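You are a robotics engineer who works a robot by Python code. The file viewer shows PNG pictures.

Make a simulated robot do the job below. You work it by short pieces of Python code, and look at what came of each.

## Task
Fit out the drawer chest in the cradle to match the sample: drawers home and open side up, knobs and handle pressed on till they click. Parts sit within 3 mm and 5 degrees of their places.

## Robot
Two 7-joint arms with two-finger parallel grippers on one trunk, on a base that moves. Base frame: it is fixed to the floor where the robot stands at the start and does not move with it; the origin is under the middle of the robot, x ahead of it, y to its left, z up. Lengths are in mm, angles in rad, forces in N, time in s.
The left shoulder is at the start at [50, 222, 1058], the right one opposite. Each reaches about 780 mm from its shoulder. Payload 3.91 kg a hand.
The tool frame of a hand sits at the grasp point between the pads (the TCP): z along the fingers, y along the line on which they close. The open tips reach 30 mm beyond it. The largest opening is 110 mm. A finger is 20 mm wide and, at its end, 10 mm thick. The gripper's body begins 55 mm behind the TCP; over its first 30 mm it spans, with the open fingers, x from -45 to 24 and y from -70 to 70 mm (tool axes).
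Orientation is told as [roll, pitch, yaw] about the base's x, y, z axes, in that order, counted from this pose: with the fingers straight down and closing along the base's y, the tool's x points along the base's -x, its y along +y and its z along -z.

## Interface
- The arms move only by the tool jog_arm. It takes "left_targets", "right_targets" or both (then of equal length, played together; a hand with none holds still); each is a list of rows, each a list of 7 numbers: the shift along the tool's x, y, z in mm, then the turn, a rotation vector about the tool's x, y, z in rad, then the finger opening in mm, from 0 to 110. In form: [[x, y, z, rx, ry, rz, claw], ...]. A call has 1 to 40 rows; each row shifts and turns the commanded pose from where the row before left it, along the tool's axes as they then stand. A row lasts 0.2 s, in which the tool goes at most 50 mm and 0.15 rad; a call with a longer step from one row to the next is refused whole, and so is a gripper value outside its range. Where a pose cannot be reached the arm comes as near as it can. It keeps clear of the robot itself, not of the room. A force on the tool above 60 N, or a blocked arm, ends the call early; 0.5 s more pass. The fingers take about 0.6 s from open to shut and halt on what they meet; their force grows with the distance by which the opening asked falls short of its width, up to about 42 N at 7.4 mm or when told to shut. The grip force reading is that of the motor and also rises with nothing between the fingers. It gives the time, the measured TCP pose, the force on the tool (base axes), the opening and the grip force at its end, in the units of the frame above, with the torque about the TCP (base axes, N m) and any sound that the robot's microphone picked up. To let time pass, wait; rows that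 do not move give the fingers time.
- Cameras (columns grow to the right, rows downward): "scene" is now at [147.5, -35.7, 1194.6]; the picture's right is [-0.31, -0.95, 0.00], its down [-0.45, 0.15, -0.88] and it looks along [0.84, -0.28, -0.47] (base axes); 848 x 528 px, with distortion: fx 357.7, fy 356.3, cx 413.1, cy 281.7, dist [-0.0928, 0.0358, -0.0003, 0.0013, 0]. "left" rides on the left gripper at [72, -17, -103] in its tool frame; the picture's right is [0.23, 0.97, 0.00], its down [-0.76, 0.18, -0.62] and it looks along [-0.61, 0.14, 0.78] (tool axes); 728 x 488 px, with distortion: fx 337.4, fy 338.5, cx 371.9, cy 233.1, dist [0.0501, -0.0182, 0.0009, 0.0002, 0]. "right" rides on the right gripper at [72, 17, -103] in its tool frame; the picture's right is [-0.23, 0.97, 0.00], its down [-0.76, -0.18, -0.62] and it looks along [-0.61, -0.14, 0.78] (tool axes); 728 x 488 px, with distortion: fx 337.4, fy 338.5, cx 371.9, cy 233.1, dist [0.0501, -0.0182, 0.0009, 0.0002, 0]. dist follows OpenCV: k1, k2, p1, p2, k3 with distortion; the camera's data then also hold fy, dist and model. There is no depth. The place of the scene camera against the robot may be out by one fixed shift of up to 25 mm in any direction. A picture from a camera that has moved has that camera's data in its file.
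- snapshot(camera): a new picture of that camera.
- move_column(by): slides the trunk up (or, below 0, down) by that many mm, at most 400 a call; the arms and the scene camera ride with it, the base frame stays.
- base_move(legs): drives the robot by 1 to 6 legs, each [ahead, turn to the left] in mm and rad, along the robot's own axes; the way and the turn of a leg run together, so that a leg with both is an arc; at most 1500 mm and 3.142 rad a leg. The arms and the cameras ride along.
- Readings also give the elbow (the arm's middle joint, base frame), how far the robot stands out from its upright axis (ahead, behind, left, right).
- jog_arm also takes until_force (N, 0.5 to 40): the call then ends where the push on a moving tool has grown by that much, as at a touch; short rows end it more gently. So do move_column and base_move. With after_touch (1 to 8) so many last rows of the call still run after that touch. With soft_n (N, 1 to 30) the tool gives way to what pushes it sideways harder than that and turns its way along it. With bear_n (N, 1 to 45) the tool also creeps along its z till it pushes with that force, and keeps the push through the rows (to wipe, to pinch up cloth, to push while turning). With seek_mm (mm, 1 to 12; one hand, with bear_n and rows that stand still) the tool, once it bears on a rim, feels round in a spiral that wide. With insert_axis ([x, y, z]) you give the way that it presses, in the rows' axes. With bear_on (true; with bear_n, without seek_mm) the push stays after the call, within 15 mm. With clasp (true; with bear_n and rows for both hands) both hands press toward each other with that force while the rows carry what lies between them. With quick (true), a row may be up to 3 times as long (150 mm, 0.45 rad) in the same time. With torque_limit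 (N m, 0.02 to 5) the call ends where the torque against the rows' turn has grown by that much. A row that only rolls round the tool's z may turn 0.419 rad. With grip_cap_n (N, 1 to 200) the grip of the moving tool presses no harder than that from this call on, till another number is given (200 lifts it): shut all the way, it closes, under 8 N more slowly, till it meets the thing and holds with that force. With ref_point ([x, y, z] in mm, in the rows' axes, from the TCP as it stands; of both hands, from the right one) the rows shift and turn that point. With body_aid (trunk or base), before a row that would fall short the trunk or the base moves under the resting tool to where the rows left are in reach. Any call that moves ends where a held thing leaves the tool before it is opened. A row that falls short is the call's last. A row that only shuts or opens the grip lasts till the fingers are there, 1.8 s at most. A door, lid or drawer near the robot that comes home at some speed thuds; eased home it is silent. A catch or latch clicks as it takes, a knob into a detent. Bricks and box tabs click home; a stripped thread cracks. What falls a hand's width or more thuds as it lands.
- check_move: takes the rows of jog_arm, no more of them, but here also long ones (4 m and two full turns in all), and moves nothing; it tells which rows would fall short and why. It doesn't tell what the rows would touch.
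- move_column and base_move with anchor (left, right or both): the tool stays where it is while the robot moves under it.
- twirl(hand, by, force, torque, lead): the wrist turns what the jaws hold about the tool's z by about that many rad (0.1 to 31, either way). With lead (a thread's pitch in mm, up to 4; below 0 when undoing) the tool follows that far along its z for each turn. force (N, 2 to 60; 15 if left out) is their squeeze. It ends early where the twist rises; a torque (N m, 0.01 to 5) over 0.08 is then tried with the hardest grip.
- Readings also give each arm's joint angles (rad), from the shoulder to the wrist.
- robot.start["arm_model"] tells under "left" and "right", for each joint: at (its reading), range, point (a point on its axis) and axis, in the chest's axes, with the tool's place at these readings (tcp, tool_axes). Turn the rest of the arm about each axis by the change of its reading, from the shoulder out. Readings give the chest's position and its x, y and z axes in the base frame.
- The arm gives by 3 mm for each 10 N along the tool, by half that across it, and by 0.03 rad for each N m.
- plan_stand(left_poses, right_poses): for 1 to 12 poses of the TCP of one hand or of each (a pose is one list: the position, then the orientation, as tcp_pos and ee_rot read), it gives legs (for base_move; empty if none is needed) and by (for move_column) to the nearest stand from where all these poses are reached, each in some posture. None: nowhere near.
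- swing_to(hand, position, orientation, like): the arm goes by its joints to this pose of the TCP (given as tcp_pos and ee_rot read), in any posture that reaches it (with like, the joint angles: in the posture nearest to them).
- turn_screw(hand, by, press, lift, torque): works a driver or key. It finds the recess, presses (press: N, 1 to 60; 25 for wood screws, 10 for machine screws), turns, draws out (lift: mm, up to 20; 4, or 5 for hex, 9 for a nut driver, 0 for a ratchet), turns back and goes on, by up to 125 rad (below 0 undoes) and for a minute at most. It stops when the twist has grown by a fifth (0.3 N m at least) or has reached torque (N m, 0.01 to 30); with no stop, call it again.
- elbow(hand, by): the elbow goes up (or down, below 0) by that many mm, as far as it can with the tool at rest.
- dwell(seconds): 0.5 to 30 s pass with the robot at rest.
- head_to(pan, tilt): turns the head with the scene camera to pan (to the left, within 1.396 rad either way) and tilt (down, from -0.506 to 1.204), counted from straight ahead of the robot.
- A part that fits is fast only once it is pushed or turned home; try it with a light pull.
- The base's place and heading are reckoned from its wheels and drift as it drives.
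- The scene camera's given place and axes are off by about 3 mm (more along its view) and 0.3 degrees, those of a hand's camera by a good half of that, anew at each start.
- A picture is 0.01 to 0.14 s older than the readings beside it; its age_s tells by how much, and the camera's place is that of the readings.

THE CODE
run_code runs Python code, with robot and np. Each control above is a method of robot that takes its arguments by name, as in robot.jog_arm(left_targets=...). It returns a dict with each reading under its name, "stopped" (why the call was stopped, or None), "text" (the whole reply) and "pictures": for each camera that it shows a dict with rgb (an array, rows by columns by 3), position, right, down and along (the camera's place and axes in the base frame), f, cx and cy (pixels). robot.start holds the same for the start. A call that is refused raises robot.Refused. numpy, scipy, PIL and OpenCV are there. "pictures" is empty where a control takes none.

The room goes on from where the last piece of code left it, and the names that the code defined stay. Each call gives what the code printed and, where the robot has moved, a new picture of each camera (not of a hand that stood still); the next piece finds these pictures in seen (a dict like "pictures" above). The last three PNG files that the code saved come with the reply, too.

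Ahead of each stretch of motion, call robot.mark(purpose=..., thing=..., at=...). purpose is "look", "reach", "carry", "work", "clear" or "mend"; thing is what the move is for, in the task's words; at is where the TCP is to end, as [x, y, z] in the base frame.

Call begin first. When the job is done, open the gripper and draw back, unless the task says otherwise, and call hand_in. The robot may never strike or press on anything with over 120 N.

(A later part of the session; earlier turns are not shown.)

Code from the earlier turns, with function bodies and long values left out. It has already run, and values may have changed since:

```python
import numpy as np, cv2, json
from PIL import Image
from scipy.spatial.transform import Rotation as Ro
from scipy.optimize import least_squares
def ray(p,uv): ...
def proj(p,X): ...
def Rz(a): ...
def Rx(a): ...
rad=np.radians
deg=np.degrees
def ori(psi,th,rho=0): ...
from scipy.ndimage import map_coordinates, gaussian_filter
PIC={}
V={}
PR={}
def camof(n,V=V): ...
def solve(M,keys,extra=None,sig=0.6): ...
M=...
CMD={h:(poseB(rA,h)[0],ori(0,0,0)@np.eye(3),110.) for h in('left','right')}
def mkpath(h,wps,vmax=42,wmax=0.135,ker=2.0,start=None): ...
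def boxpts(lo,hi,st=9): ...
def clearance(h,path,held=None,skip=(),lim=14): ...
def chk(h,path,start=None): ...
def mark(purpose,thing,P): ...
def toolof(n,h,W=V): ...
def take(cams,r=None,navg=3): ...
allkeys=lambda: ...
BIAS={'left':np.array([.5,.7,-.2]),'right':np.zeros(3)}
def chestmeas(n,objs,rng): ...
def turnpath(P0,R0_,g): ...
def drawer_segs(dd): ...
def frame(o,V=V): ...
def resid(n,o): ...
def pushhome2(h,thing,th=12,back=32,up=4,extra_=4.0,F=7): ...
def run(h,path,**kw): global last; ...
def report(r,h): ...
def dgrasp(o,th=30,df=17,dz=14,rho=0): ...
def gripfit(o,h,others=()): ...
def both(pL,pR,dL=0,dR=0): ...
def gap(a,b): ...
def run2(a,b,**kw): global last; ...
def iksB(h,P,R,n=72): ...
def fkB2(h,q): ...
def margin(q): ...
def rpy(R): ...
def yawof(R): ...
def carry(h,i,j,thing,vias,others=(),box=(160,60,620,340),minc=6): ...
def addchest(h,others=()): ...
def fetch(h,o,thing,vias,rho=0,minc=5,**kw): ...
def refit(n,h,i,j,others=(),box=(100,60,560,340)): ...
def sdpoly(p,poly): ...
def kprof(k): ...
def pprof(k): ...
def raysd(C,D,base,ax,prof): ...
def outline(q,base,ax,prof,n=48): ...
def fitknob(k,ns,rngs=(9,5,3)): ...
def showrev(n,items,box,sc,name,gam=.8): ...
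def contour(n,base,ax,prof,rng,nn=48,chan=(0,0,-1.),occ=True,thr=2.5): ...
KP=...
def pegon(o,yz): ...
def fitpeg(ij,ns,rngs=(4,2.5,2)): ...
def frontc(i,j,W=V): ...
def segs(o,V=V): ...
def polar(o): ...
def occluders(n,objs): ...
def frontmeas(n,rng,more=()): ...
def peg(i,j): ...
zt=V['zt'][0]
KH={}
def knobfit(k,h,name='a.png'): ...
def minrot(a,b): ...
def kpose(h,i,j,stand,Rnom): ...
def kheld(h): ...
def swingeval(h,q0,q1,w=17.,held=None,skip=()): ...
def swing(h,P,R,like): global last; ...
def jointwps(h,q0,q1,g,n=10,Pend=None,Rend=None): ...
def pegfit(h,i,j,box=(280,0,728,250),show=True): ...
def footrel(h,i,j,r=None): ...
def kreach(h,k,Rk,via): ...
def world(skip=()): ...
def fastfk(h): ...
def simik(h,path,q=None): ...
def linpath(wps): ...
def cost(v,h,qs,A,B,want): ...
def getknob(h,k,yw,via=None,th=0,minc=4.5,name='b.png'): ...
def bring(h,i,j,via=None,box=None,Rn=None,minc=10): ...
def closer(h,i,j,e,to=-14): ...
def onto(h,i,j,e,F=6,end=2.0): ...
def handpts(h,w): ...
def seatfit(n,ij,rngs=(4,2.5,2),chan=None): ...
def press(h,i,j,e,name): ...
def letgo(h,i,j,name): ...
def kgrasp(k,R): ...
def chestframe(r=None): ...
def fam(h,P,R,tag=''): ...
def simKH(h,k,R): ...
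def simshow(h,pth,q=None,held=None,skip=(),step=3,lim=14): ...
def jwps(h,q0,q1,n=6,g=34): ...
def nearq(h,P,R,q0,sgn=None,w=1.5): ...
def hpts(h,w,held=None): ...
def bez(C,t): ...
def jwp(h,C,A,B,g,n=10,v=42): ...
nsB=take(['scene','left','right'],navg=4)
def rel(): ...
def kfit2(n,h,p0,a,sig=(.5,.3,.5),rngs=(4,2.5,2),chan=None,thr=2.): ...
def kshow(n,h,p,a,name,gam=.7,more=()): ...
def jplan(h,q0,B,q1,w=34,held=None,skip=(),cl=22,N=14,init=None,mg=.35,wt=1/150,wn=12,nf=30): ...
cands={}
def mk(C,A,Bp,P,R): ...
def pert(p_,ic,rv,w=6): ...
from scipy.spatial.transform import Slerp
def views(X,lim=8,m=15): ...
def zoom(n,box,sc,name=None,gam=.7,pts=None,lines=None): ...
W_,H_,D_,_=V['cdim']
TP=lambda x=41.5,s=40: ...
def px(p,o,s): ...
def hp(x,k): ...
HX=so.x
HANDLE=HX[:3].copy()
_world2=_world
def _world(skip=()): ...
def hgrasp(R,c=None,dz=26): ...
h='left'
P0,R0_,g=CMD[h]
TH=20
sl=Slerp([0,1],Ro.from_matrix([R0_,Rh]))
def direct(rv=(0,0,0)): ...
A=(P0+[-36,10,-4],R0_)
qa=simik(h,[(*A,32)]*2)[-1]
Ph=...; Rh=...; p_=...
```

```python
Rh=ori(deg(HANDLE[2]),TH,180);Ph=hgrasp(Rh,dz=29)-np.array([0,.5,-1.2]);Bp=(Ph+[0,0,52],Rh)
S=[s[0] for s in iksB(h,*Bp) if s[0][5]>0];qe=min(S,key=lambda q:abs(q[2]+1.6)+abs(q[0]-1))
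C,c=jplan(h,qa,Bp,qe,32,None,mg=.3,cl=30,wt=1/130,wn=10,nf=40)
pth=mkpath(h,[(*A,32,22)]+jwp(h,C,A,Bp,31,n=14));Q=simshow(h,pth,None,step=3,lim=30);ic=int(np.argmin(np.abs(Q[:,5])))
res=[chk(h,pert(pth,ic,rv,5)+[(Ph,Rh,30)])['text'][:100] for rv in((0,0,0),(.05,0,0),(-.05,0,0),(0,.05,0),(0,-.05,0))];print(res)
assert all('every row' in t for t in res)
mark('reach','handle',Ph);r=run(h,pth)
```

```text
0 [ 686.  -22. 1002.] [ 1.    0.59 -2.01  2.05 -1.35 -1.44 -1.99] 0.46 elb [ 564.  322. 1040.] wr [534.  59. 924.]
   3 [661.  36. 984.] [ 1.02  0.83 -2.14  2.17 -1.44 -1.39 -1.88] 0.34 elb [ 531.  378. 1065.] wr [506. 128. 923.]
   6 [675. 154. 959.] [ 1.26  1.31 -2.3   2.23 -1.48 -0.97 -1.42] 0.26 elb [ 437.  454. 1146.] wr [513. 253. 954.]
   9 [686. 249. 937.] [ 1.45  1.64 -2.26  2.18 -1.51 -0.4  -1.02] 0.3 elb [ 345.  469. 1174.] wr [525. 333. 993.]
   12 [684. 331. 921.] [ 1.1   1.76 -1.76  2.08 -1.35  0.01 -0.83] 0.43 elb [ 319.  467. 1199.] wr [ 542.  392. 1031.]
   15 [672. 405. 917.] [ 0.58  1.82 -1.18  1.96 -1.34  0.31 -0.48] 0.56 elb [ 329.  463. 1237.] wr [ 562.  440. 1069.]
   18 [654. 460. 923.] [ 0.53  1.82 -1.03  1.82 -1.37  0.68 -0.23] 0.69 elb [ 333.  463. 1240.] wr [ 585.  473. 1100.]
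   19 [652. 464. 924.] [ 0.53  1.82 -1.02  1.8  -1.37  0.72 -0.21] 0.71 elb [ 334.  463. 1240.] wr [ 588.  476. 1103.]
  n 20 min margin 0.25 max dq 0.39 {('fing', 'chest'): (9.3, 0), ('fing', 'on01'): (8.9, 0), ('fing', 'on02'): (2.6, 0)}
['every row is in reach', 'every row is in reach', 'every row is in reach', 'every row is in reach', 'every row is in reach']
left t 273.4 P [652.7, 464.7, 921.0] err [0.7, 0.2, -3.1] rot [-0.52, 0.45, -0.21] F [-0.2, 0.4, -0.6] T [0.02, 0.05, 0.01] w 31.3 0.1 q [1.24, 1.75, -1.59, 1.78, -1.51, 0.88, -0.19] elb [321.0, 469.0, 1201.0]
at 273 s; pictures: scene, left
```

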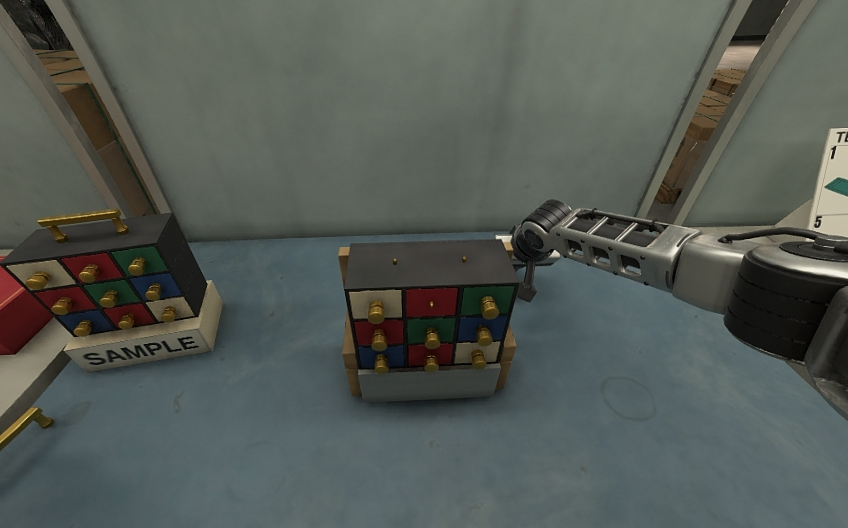

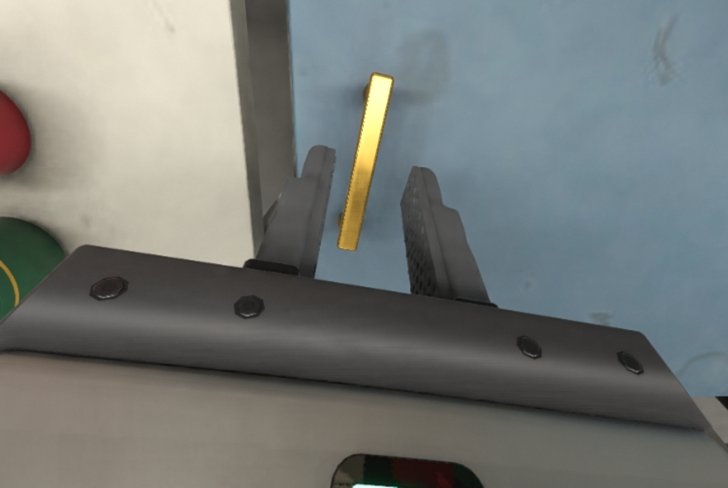

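```python
nsH=take(['scene','left'],navg=4);print(nsH);nH=nsH[1]
def barpts(x,z=None):
    L,w,H=x[3:6];o=np.r_[x[:2],zt];R=Rz(x[2])
    ring=np.array([[a*L/2,b*w/2,H] for a in np.linspace(-1,1,13) for b in(-1,1)])
    an=np.linspace(0,2*np.pi,16);feet=np.array([[s*40+8*np.cos(a),8*np.sin(a),3] for s in(-1,1) for a in an])
    return np.vstack([ring,feet])@R.T+o
zoom(nH,(310,55,420,265),5,'a.png',gam=.8,pts=barpts(HX))
zoom(nsH[0],(25,195,135,255),10,'b.png')
```

```text
['S61', 'L61']
at 273 s; pictures: a.png, b.png
```

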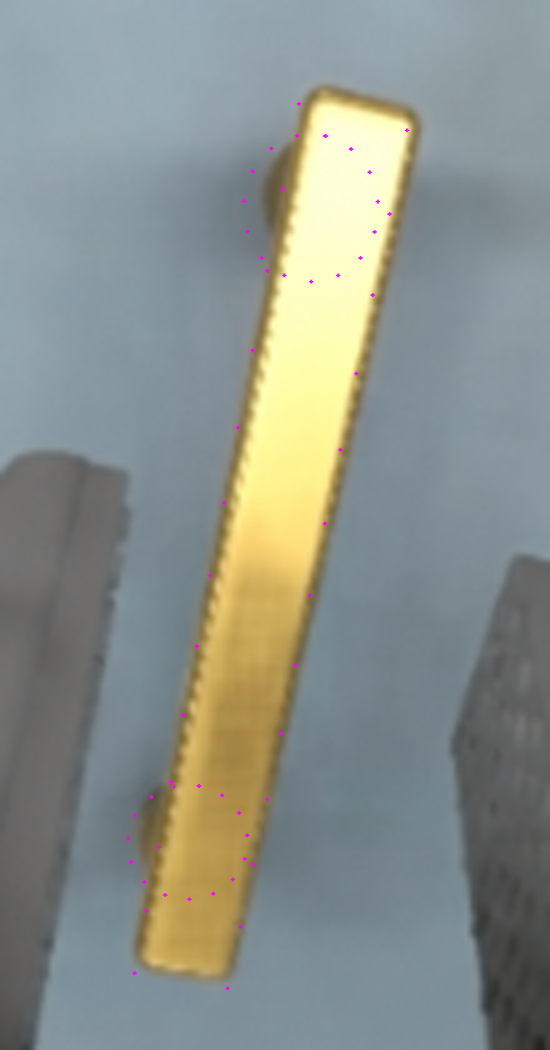

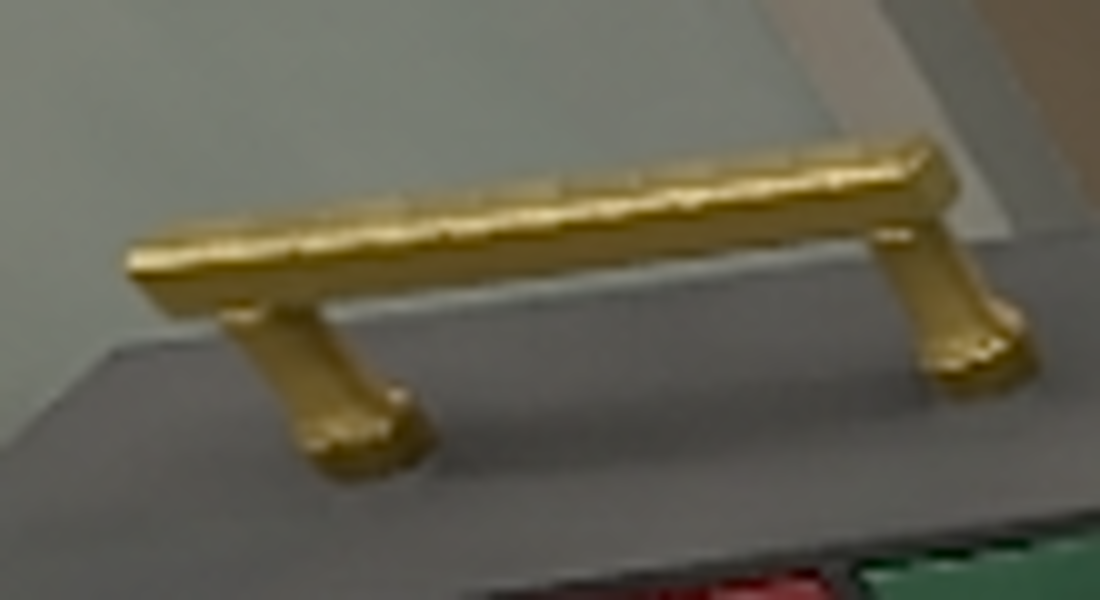

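```python
def hsd(X,t,R,d):
    """signed distance to the handle; d=(L,w,H,hb,foot r)"""
    L,w,H,hb,rf=d;Y=(X-t)@R;rr=1.3
    b=np.abs(Y-[0,0,H-hb/2])-(np.array([L/2,w/2,hb/2])-rr);bar=np.linalg.norm(np.maximum(b,0),axis=-1)+np.minimum(b.max(-1),0)-rr
    r=np.hypot(np.abs(Y[...,0])-40,Y[...,1]);z=Y[...,2]
    def cyl(rc,z0,z1):
        a=np.stack([r-rc,np.abs(z-(z0+z1)/2)-(z1-z0)/2],-1);return np.linalg.norm(np.maximum(a,0),axis=-1)+np.minimum(a.max(-1),0)
    return np.minimum(bar,np.minimum(cyl(rf,0,4.),cyl(4.6,0,H-2)))
def hray(q,U,t,R,d):
    C=q['position'];D=ray(q,U);s=(D@(t+R[:,2]*17-C))[:,None]+np.linspace(-60,60,161)[None]
    return hsd(C+s[...,None]*D[:,None],t,R,d).min(1)
def brassedge(n,box,lev=None):
    im=gaussian_filter(np.array(PIC[n]['p']['rgb'],float),(.5,.5,0));x0,y0,x1,y1=box;a=im[y0:y1,x0:x1]
    m=(a[...,0]-a[...,2])/(a[...,0]+a[...,2]+20);m=np.maximum(m,(a[...,0]-190)/200)
    up=cv2.resize(m,None,fx=6,fy=6,interpolation=cv2.INTER_LINEAR)
    cs,_=cv2.findContours((up>lev).astype(np.uint8),cv2.RETR_EXTERNAL,cv2.CHAIN_APPROX_NONE)
    return [(c[::6,0]+.5)/6-.5+[x0,y0] for c in sorted(cs,key=len,reverse=True)]
q=camof(nH);U=brassedge(nH,(310,55,420,265),.07)[0];print(len(U))
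HD=np.array([95,12,34.4,10,7.])
def fr_(x): return np.r_[x[:2],zt],Rz(x[2])
x0=np.r_[HX[:3],HD[0],HD[1],HD[4]]
so=least_squares(lambda x:hray(q,U,*fr_(x),[x[3],x[4],HD[2],HD[3],x[5]]),x0,loss='soft_l1',f_scale=.2,x_scale=[1,1,.02,1,1,1],diff_step=None);print(so.x,deg(so.x[2]),np.median(np.abs(so.fun)))
HANDLE=so.x[:3].copy();HD[[0,1,4]]=so.x[3:]
def hshow(n,t,R,d,box,sc,name,gam=.8,pts=None):
    a=zoom(n,box,sc,None,gam,pts);x0,y0,x1,y1=box;q=camof(n);st=.5
    gx,gy=np.meshgrid(np.arange(x0,x1,st),np.arange(y0,y1,st));G=np.c_[gx.ravel(),gy.ravel()]
    near=np.concatenate([hray(q,G[i:i+4000],t,R,d) for i in range(0,len(G),4000)]).reshape(gx.shape)
    cs,_=cv2.findContours((cv2.resize(near,None,fx=4,fy=4,interpolation=cv2.INTER_LINEAR)<0).astype(np.uint8),cv2.RETR_LIST,cv2.CHAIN_APPROX_NONE)
    for c in cs:
        for u in (((c[::16,0]+.5)/4-.5)*st+.5)*sc-.5: cv2.circle(a,(int(u[0]*16),int(u[1]*16)),18,(255,0,255),-1,cv2.LINE_AA,4)
    Image.fromarray(a).save(name)
hshow(nH,*fr_(HANDLE),HD,(320,55,410,265),5,'a.png')
hshow('S54',*fr_(HANDLE),HD,(0,350,100,440),8,'b.png')
```

```text
386
[660.484 462.787  -0.196  96.576  12.096   6.818] -11.23170223764689 0.06418201116206945
at 273 s; pictures: a.png, b.png
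```

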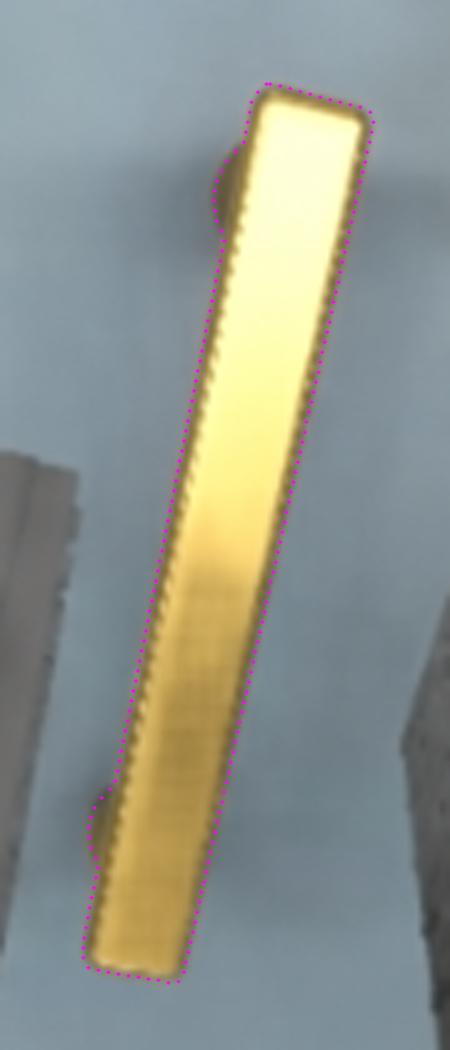

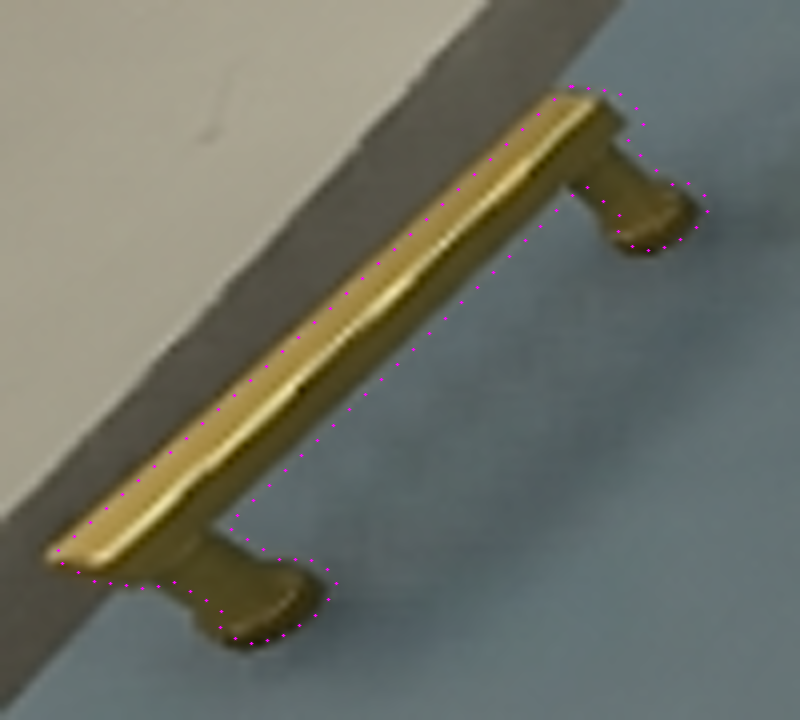

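```python
h='left';Rh=ori(deg(HANDLE[2]),TH,180);Rh=Ro.from_rotvec(rad(np.array([.45,-.4,.15]))).as_matrix()@Rh
Ph=hgrasp(ori(deg(HANDLE[2]),TH,180),dz=29)-np.array([.4,.5,-2.4])
pth=mkpath(h,[(Ph,Rh,30,18)]);print(clearance(h,pth))
r=run(h,pth+[(Ph,Rh,2.)])
nG,=take(['left'],navg=4);print(nG)
```

```text
{('fing', 'handle'): (8.6, 4), ('fing', 'side'): (12.0, 4)}
left t 275.2 P [653.6, 464.7, 869.4] err [0.9, 0.9, -3.9] rot [-0.56, 0.42, -0.05] F [-0.9, -1.1, -0.4] T [-0.01, -0.02, 0.02] w 11.0 42.4 q [1.16, 1.68, -1.68, 1.72, -1.52, 0.71, -0.2] elb [339.0, 470.0, 1190.0]
L62
at 275 s; pictures: scene, left
```

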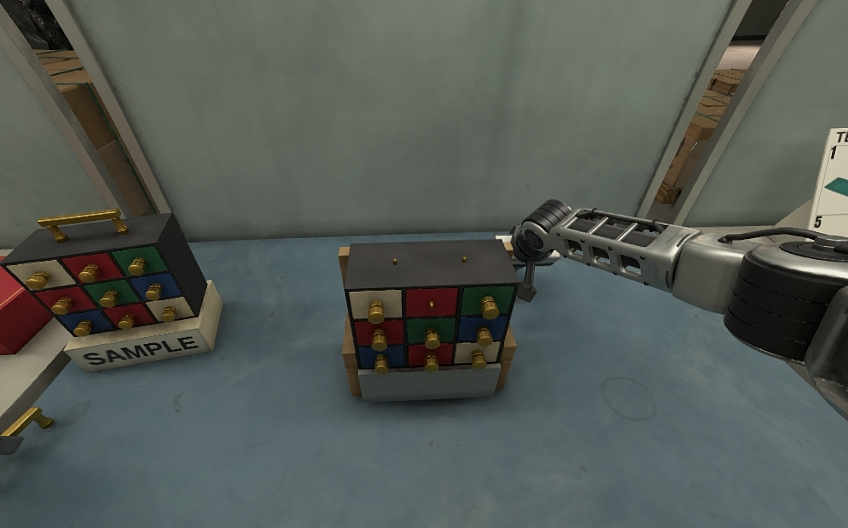

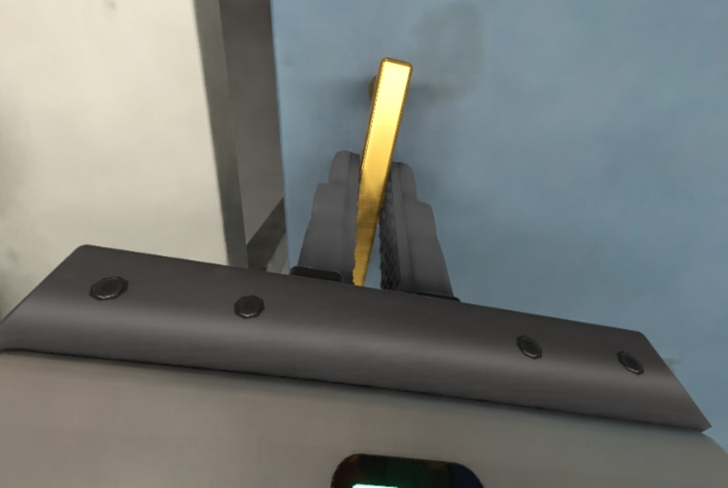

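```python
h='left';q=camof(nG);Pm,Rm=toolof(nG,h)
U=brassedge(nG,(335,40,430,290),.07)[0];Ua=U[U[:,1]<150];Ub=U[(U[:,1]>235)&(U[:,1]<280)];t,R=fr_(HANDLE);Ub=Ub[(Ub[:,0]>np.polyval(np.polyfit(Ub[:,1],Ub[:,0],1),Ub[:,1]))];U=np.vstack([Ua,Ub])
def f(x):
    t,R=fr_(x);return np.r_[hray(q,U,t,R,HD),(R[:,0]@Rm[:,1])*100,((t+[0,0,29]-Pm)@Rm[:,1])*1.]
so=least_squares(f,HANDLE,loss='soft_l1',f_scale=.2,x_scale=[1,1,.02]);print(HANDLE,so.x,np.median(np.abs(so.fun)),so.fun[-2:])
t,R=fr_(so.x);HH=(Rm.T@(t-Pm),Rm.T@R);print(HH);hshow(nG,t,R,HD,(330,40,430,290),4,'b.png');HANDLE=so.x.copy()
h='right';P0,R0_,g=CMD[h]
Rn=Rx(rad(40))@ori(0,125,0)
if Rn[1,2]<0: Rn=Rx(-rad(40))@ori(0,125,0)
P,R=kpose(h,1,2,34,Rn);P=P-BIAS[h];sl=Slerp([0,1],Ro.from_matrix([R0_,R]));f=lambda t:sl(t).as_matrix()
pth=mkpath(h,[(P0+[-4,0,20],R0_,g,20),(np.array([930,-292,920.]),f(.08),g),(np.array([820,-304,975.]),f(.4),g),(np.array([710,-275,1000.]),f(.75),g),(P+[-14,-95,-2],f(.97),g),(P+[-8,-20,0],R,g),(P,R,g,14)])
t=chk(h,pth+[(P+[40,0,0],R,g)])['text'];print(clearance(h,pth,kheld(h),lim=30),t);assert 'every row' in t
mark('carry','knob',P+[34,0,0]);r=run(h,pth)
e=pegfit(h,1,2,box=(200,0,560,290))
```

```text
[660.484 462.787  -0.196] [660.24  463.321  -0.195] 0.05586393798723999 [-0.07   0.417]
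(array([-10.244,   0.355,  48.074]), array([[ 0.94 ,  0.   ,  0.342],
       [-0.001, -1.   ,  0.002],
       [ 0.342, -0.002, -0.94 ]]))
{('fing', 'table'): (12.3, 0), ('held', 'table'): (6.4, 0), ('body', 'chest'): (29.5, 4), ('held', 'chest'): (29.7, 13), ('fing', 'on22'): (28.3, 15), ('held', 'on22'): (21.5, 14), ('held', 'on12'): (27.8, 18)} every row is in reach
right t 279.3 P [654.6, -102.5, 1000.6] err [-0.2, 2.8, -1.9] rot [0.13, 0.09, 0.16] F [-0.2, 0.6, -0.6] T [-0.02, 0.04, -0.01] w 16.6 38.8 q [0.73, 0.69, -1.83, 2.11, -1.53, -1.39, 1.15] elb [509.0, -448.0, 1004.0]
R63 159 res 0.2953901329159709 n [ 1.121  0.646  1.622  0.    -0.     0.   ] sd [0.253 0.234 0.255] 
 foot rel. peg root [-34.027   1.432  -0.282] axis [-0.14  -0.186]
at 279 s; pictures: scene, right, b.png, a.png
```

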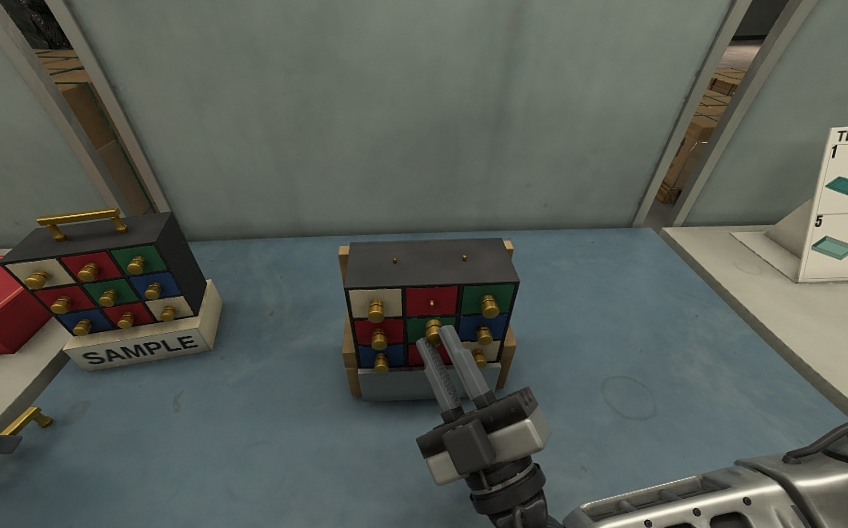

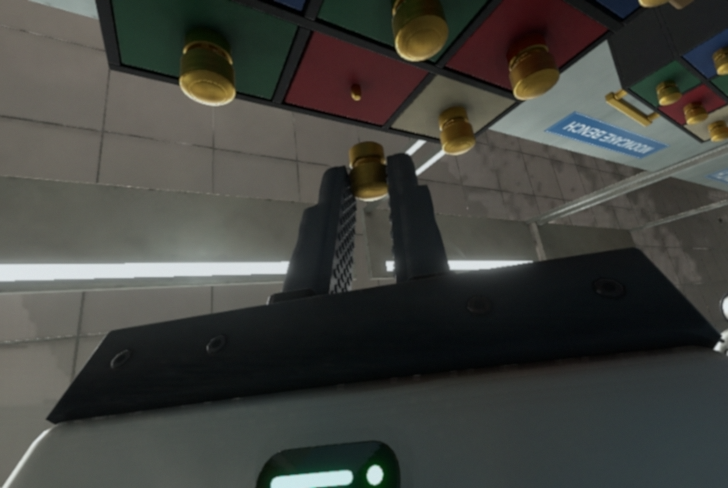

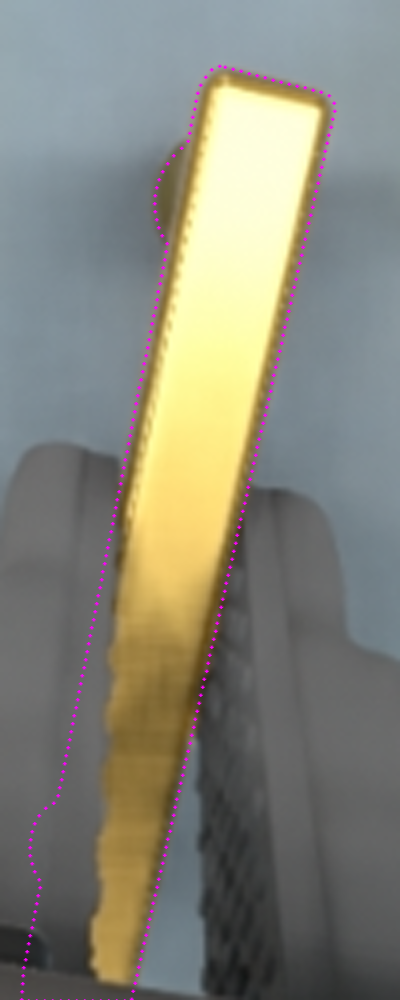

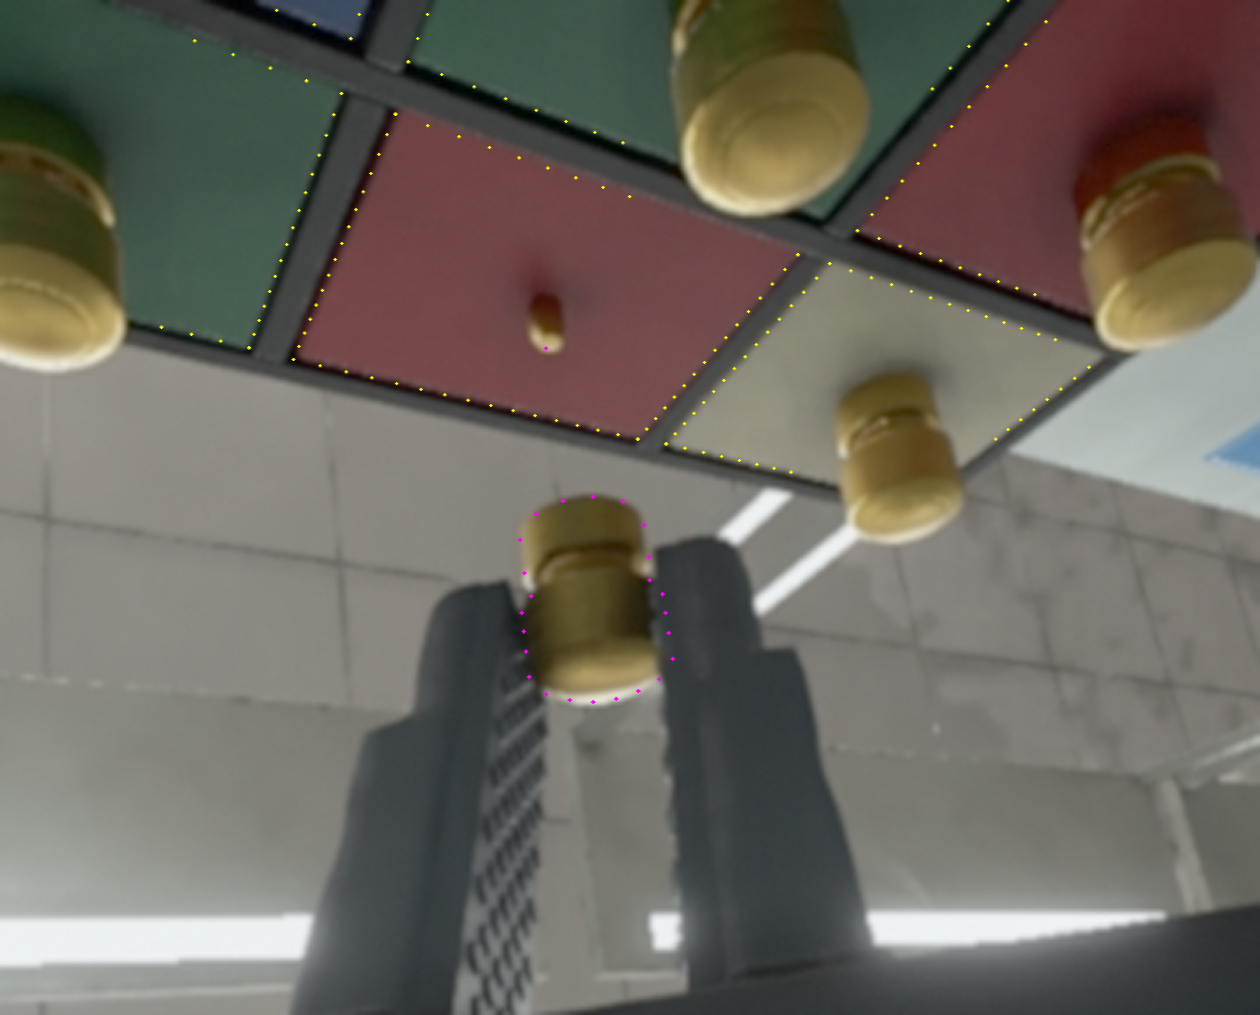

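```python
nR=[n for n in PIC][-1];n,=take(['scene'],navg=4)
V['n_'+n]=V['n_'+nsB[0]].copy();PR['n_'+n]=(V['n_'+n].copy(),np.array([1,1,1,.001,.001,.001]))
for rng in(3,2):
    M[(n,'fronts')]=frontmeas(n,rng);M[(n,'chest')]=chestmeas(n,['chest'],rng)
    solve({k:m for k,m in M.items() if k[0]==n},['n_'+n])
Pm,Rm=toolof(nR,'right');p,a=KH['right'];print(nR,V['n_'+n])
showrev(n,[(Pm+Rm@p,Rm@a,kprof(KP)),(*peg(1,2),pprof([2.25,4.5,1.2,6.3])),(*peg(0,2),kprof(KP)),(*peg(2,2),kprof(KP))],(360,280,510,360),8,'a.png')
```

```text
R63 [-0.231  0.772 -0.02   0.001  0.001  0.001]
at 279 s; pictures: a.png
```

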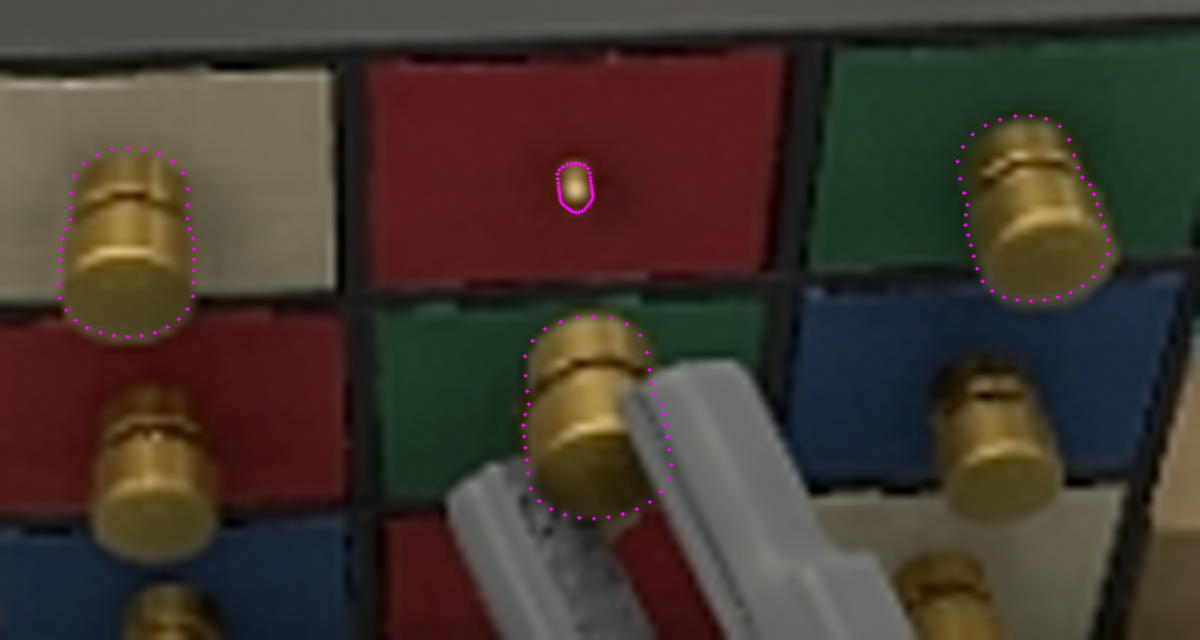

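```python
ok=press('right',1,2,np.array([e[0],1.2,-0.2]),'k8');print(ok)
```

```text
right t 282.2 P [687.7, -104.3, 1002.0] err [-4.9, 2.4, -0.7] rot [0.16, 0.06, 0.47] F [-7.7, 0.8, -3.1] T [-0.03, -0.02, 0.02] w 16.6 39.1 q [0.78, 0.69, -1.78, 2.05, -1.48, -1.32, 1.22] elb [519.0, -447.0, 1008.0]
    heard: snap
foot [-1.408 -0.562  0.125]
right t 283.4 P [691.3, -104.3, 1002.1] err [0.2, 2.5, -0.6] rot [0.16, 0.06, 0.47] F [-0.3, 0.6, 0.0] T [0.01, 0.01, -0.02] w 31.5 0.0 q [0.78, 0.69, -1.78, 2.05, -1.47, -1.32, 1.22] elb [518.0, -449.0, 1011.0]
True
at 283 s; pictures: scene, right
```

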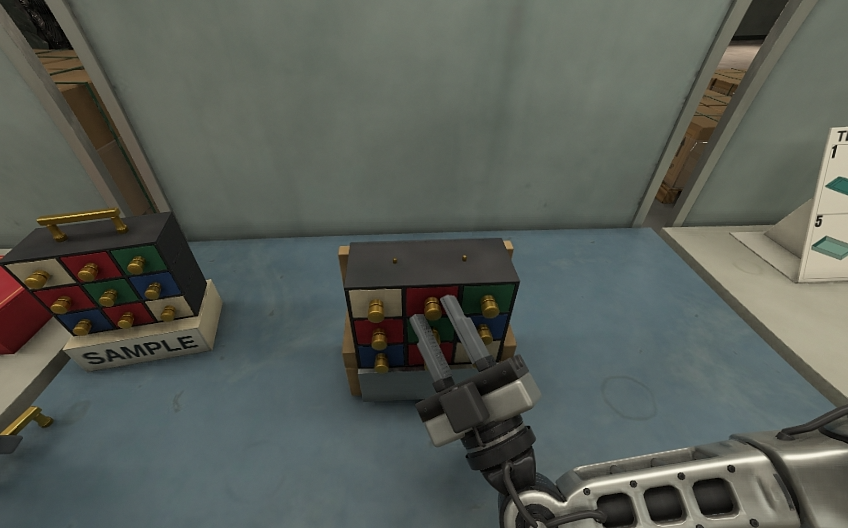

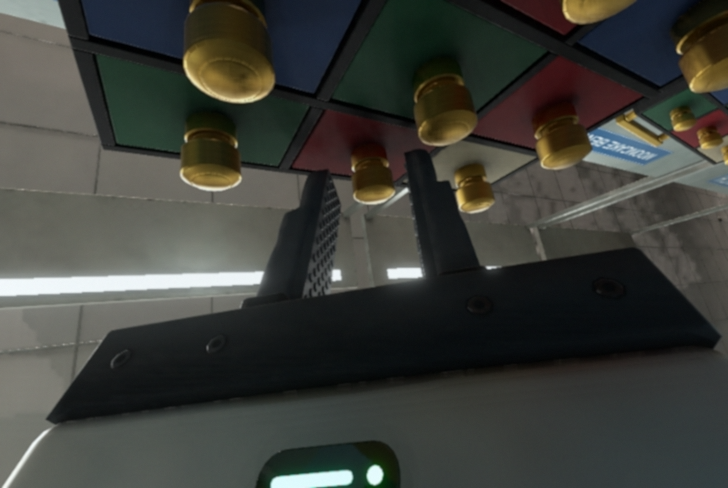

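```python
h='right';P0,R0_,g=CMD[h]
pth=mkpath(h,[(P0+[-42,-8,-6],R0_,32,22),(np.array([648,-190,995.]),f(.95),34),(np.array([672,-290,985.]),f(.82),36,30)])
simshow(h,pth,lim=25);t=chk(h,pth)['text'];print(t);assert 'every row' in t
mark('clear','knob',pth[-1][0]);r=run(h,pth)
nsP=take(['scene','right'],navg=5);print(nsP)
```

```text
0 [ 686. -108. 1002.] [ 0.77  0.7  -1.78  2.06 -1.48 -1.33  1.21] 0.45 elb [ 516. -450. 1011.] wr [ 530. -177.  919.]
   3 [ 649. -146.  996.] [ 0.72  0.84 -1.84  2.17 -1.57 -1.39  1.24] 0.34 elb [ 487. -481. 1021.] wr [ 489. -212.  917.]
   6 [ 659. -238.  990.] [ 0.75  1.14 -1.87  2.24 -1.52 -1.35  1.51] 0.27 elb [ 443. -536. 1079.] wr [ 487. -292.  931.]
   9 [ 672. -290.  985.] [ 0.79  1.3  -1.86  2.25 -1.46 -1.27  1.69] 0.27 elb [ 416. -555. 1113.] wr [ 493. -336.  942.]
   9 [ 672. -290.  985.] [ 0.79  1.3  -1.86  2.25 -1.46 -1.27  1.69] 0.27 elb [ 416. -555. 1113.] wr [ 493. -336.  942.]
  n 10 min margin 0.27 max dq 0.12 {('fing', 'chest'): (8.9, 0), ('fing', 'on12'): (0.4, 0), ('fing', 'on22'): (13.5, 0), ('fing', 'on11'): (8.9, 0)}
every row is in reach
right t 285.9 P [672.7, -288.0, 983.1] err [0.7, 2.0, -1.9] rot [0.01, 0.06, -0.05] F [-0.0, 0.1, -0.2] T [-0.01, -0.0, 0.02] w 35.6 0.1 q [0.77, 1.29, -1.85, 2.24, -1.46, -1.27, 1.68] elb [417.0, -553.0, 1109.0]
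['S65', 'R65']
at 286 s; pictures: scene, right
```

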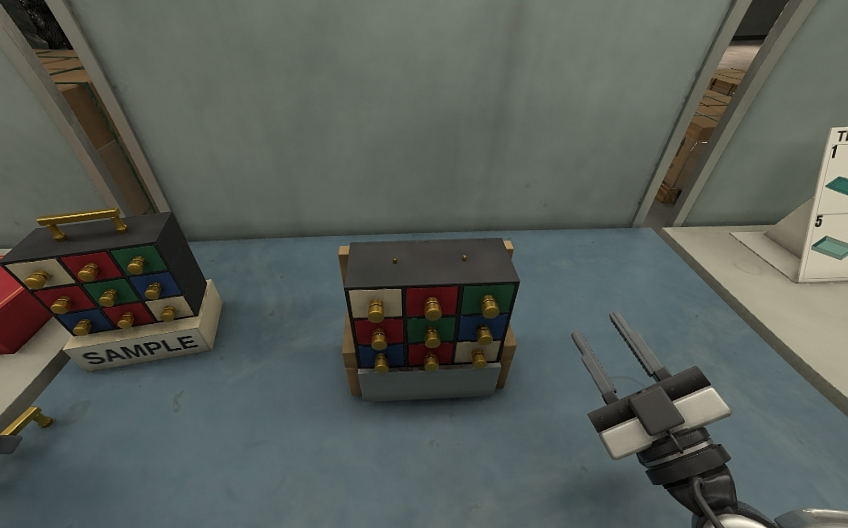

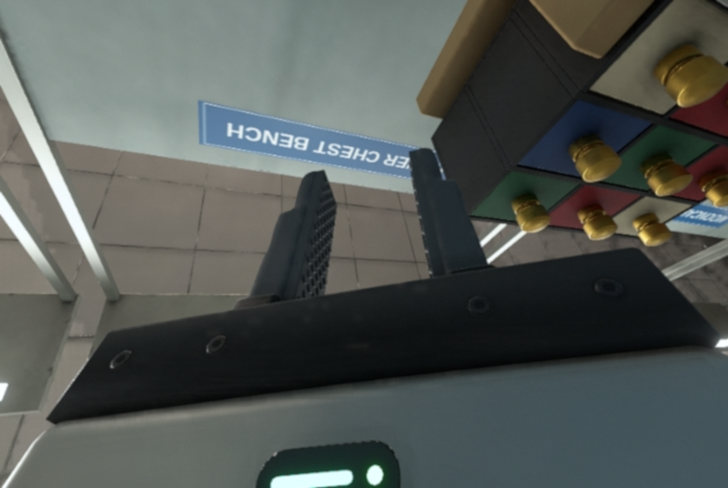

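```python
n=nsP[0];V['n_'+n]=V['n_'+nsB[0]].copy();PR['n_'+n]=(V['n_'+n].copy(),np.array([1,1,1,.001,.001,.001]))
for rng in(3,2):
    M[(n,'fronts')]=frontmeas(n,rng);M[(n,'chest')]=chestmeas(n,['chest'],rng)
    solve({k:m for k,m in M.items() if k[0]==n},['n_'+n])
print(V['n_'+n]);t,Rc_=frame('chest')
def blob(n,X,rad_=6):
    q=camof(n);u=proj(q,X);im=np.array(q['rgb'],float)
    for _ in range(3):
        x0,y0=np.round(u).astype(int)-rad_;a=im[y0:y0+2*rad_+1,x0:x0+2*rad_+1];m=(a[...,0]-a[...,2])/(a[...,0]+a[...,2]+20);m=np.clip((m-np.median(m)-.04)/.15,0,1)
        gy,gx=np.mgrid[:m.shape[0],:m.shape[1]];u=np.array([(m*gx).sum(),(m*gy).sum()])/m.sum()+[x0,y0]
    return u
for nn in(n,'S61','S59','S55','S54'):
    if nn=='S61': V['n_S61']=V['n_'+n].copy()
    q=camof(nn);o=[]
    for s in(1,-1):
        u=blob(nn,t+Rc_@[41,s*40,H_+3]);d=Rc_.T@ray(q,u[None])[0];c=Rc_.T@(q['position']-t);o.append(c+d*(H_+2.9-c[2])/d[2])
    print(nn,np.round(o,2).tolist())
PP=pprof([2.25,4.5,1.2,6.3])
showrev(n,[(t+Rc_@[40,s*40,H_],Rc_[:,2],PP) for s in(1,-1)],(380,240,480,275),11,'a.png')
showrev('L53',[(t+Rc_@[40,s*40,H_],Rc_[:,2],PP) for s in(1,-1)],(140,90,340,150),6,'b.png')
```

```text
[-0.204  0.765  0.026  0.001  0.001  0.001]
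S65 [[39.35, 39.79, 151.26], [39.67, -40.04, 151.26]]
S61 [[39.63, 39.77, 151.26], [39.64, -40.06, 151.26]]
S59 [[39.7, 39.8, 151.26], [39.68, -40.15, 151.26]]
S55 [[39.6, 39.72, 151.26], [39.7, -40.13, 151.26]]
S54 [[39.35, 39.78, 151.26], [39.97, -40.09, 151.26]]
at 286 s; pictures: a.png, b.png
```

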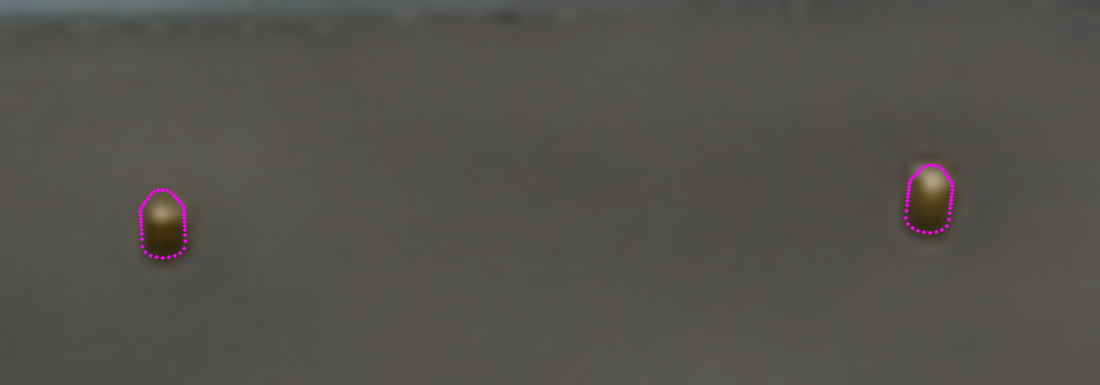

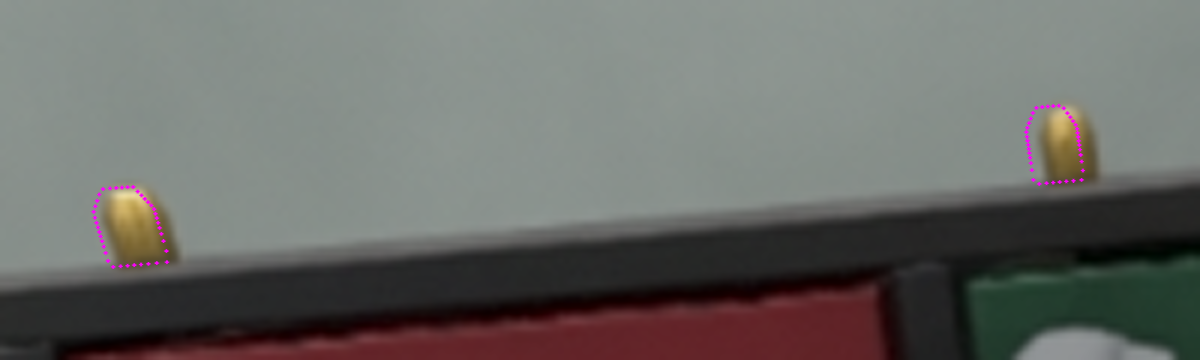

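```python
h='left';P0,R0_,g=CMD[h];HANDLE0=HANDLE.copy();HANDLE=None
def topc(): 
    t,R=frame('chest');return t+R@[39.6,-.15,V['cdim'][1]],R
def hpose(up,du=0.):
    c,R=topc();Rhd=R@Rz(-np.pi/2);p,Rr=HH;Rt=Rhd@Rr.T;return c+R@[du,0,up]-Rt@p,Rt
hheld=(np.vstack([boxpts([-48,-6,24],[48,6,35],8),boxpts([33,-7,0],[47,7,24],6),boxpts([-47,-7,0],[-33,7,24],6)])@HH[1].T+HH[0],12)
BIAS[h]=np.array([0.,1.,-1.8]);P,R=hpose(24,-12);P=P-BIAS[h];print(P,R[:,2])
sl=Slerp([0,1],Ro.from_matrix([R0_,R]));f=lambda t:sl(t).as_matrix()
pth=mkpath(h,[(P0+[0,-4,30],R0_,g,20),(np.array([660,400,965.]),f(.12),g),(np.array([700,230,1055.]),f(.5),g),(np.array([738,50,1120.]),f(.88),g),(P+[-3,35,10],R,g),(P,R,g,18)])
Pe,_=hpose(-3);simshow(h,pth+[(Pe,R,g)],None,hheld,lim=40);print(clearance(h,pth,hheld,lim=40),chk(h,pth+[(Pe,R,g)])['text'])
```

```text
[ 754.166  -88.945 1113.289] [-0.009 -0.343 -0.939]
   0 [653. 463. 878.] [ 1.17  1.71 -1.66  1.75 -1.55  0.73 -0.17] 0.76 elb [ 333.  469. 1193.] wr [ 588.  474. 1057.]
   3 [658. 419. 945.] [ 1.25  1.76 -1.52  1.93 -1.56  0.96 -0.15] 0.58 elb [ 318.  467. 1199.] wr [ 595.  438. 1123.]
   6 [ 679.  319. 1008.] [ 1.35  1.61 -1.35  2.09 -1.52  1.21 -0.14] 0.43 elb [ 360.  469. 1189.] wr [ 625.  355. 1187.]
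   9 [ 704.  212. 1061.] [ 1.46  1.29 -1.26  2.08 -1.45  1.42 -0.14] 0.43 elb [ 453.  452. 1181.] wr [ 665.  264. 1240.]
   12 [ 728.  100. 1102.] [ 1.56  0.89 -1.24  1.92 -1.38  1.54 -0.2 ] 0.47 elb [ 555.  389. 1191.] wr [ 709.  162. 1281.]
   15 [ 747.  -17. 1122.] [ 1.63  0.48 -1.27  1.65 -1.37  1.57 -0.31] 0.44 elb [ 623.  293. 1207.] wr [ 744.   48. 1301.]
   18 [ 754.  -85. 1115.] [ 1.63  0.27 -1.3   1.48 -1.41  1.53 -0.34] 0.47 elb [ 643.  233. 1210.] wr [ 755.  -19. 1293.]
   20 [ 766.  -88. 1084.] [ 1.58  0.26 -1.33  1.45 -1.45  1.49 -0.38] 0.52 elb [ 644.  229. 1195.] wr [ 768.  -23. 1263.]
  n 21 min margin 0.41 max dq 0.14 {('fing', 'table'): (25.3, 0), ('fing', 'side'): (21.8, 0), ('held', 'table'): (8.1, 0), ('held', 'side'): (23.3, 0), ('held', 'chest'): (0.0, 20), ('fing', 'chest'): (5.1, 20), ('fing', 'on12'): (39.6, 20), ('held', 'on22'): (36.0, 20), ('held', 'on02'): (36.0, 20)}
{('fing', 'table'): (25.3, 0), ('fing', 'side'): (21.8, 0), ('held', 'table'): (8.1, 0), ('held', 'side'): (23.3, 0), ('held', 'chest'): (17.1, 19), ('fing', 'chest'): (33.8, 19)} every row is in reach
at 286 s; pictures: scene
```

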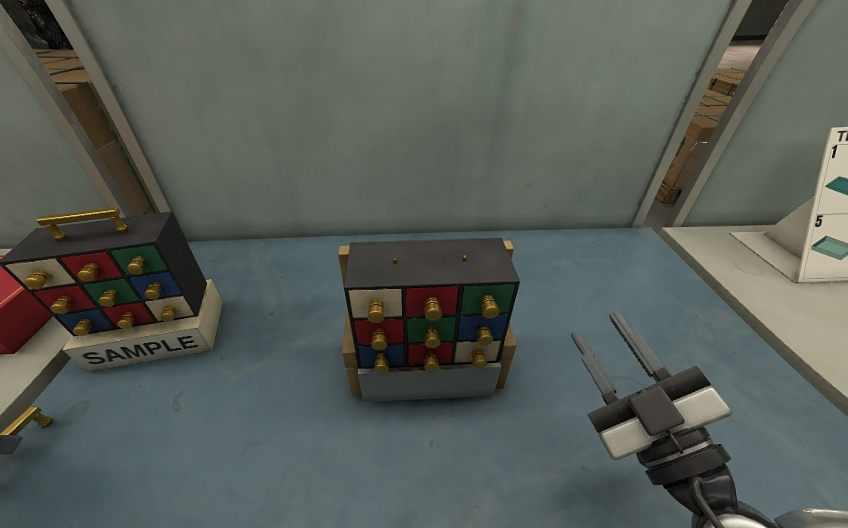

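```python
mark('carry','handle',hpose(0)[0]);r=run(h,pth)
nsQ=take(['scene','left'],navg=5);print(nsQ)
```

```text
left t 290.3 P [755.4, -88.2, 1112.5] err [1.2, 0.7, -0.8] rot [-0.34, 0.38, -0.01] F [0.3, -0.5, -1.1] T [-0.02, -0.01, -0.01] w 11.0 42.2 q [1.65, 0.27, -1.33, 1.47, -1.38, 1.51, -0.35] elb [644.0, 228.0, 1211.0]
['S66', 'L66']
at 290 s; pictures: scene, left
```

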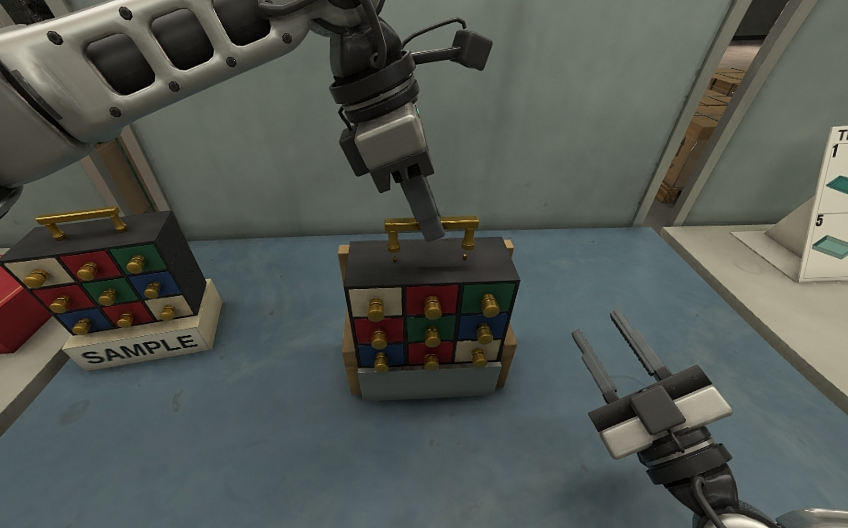

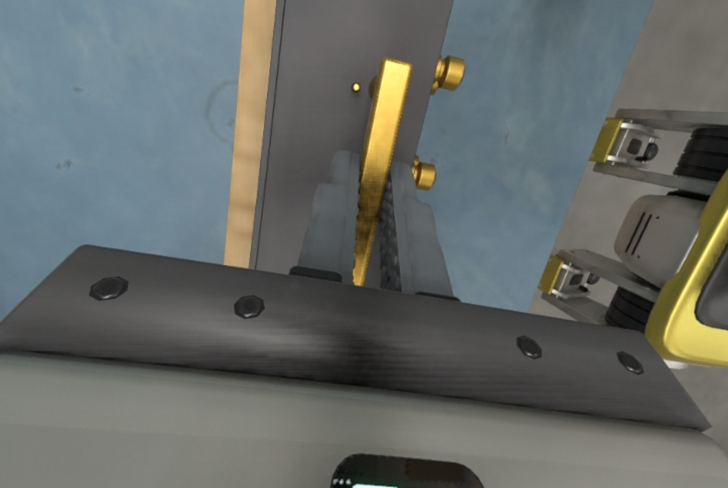

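```python
nS,nL=nsQ;h='left';c,Rch=topc()
V['n_'+nS]=V['n_'+nsB[0]].copy();PR['n_'+nS]=(V['n_'+nS].copy(),np.array([1,1,1,.001,.001,.001]))
for rng in(3,2):
    M[(nS,'fronts')]=frontmeas(nS,rng);M[(nS,'chest')]=chestmeas(nS,['chest'],rng)
    solve({k:m for k,m in M.items() if k[0]==nS},['n_'+nS])
print(V['n_'+nS])
Pm,Rm=toolof(nL,h);th_,Rh_=Pm+Rm@HH[0],Rm@HH[1]
print('by the arm',Rch.T@(th_-c),deg(Ro.from_matrix((Rch@Rz(-np.pi/2)).T@Rh_).as_rotvec()))
pegs=[c+Rch@[0,s*39.95,z] for s in(1,-1) for z in(0,6.4)]
hshow(nS,th_,Rh_,HD,(375,205,490,272),10,'a.png',pts=pegs)
t,R=frame('chest');edge=[t+R@[x,y,H_] for x in(0,D_) for y in np.arange(-90,91,6)]
hshow(nL,th_,Rh_,HD,(255,20,465,200),6,'b.png',pts=pegs+edge)
```

```text
[-0.169  0.75  -0.061  0.001  0.001  0.001]
by the arm [-11.772  -0.7    25.287] [-0.409 -0.352 -0.086]
at 290 s; pictures: a.png, b.png
```

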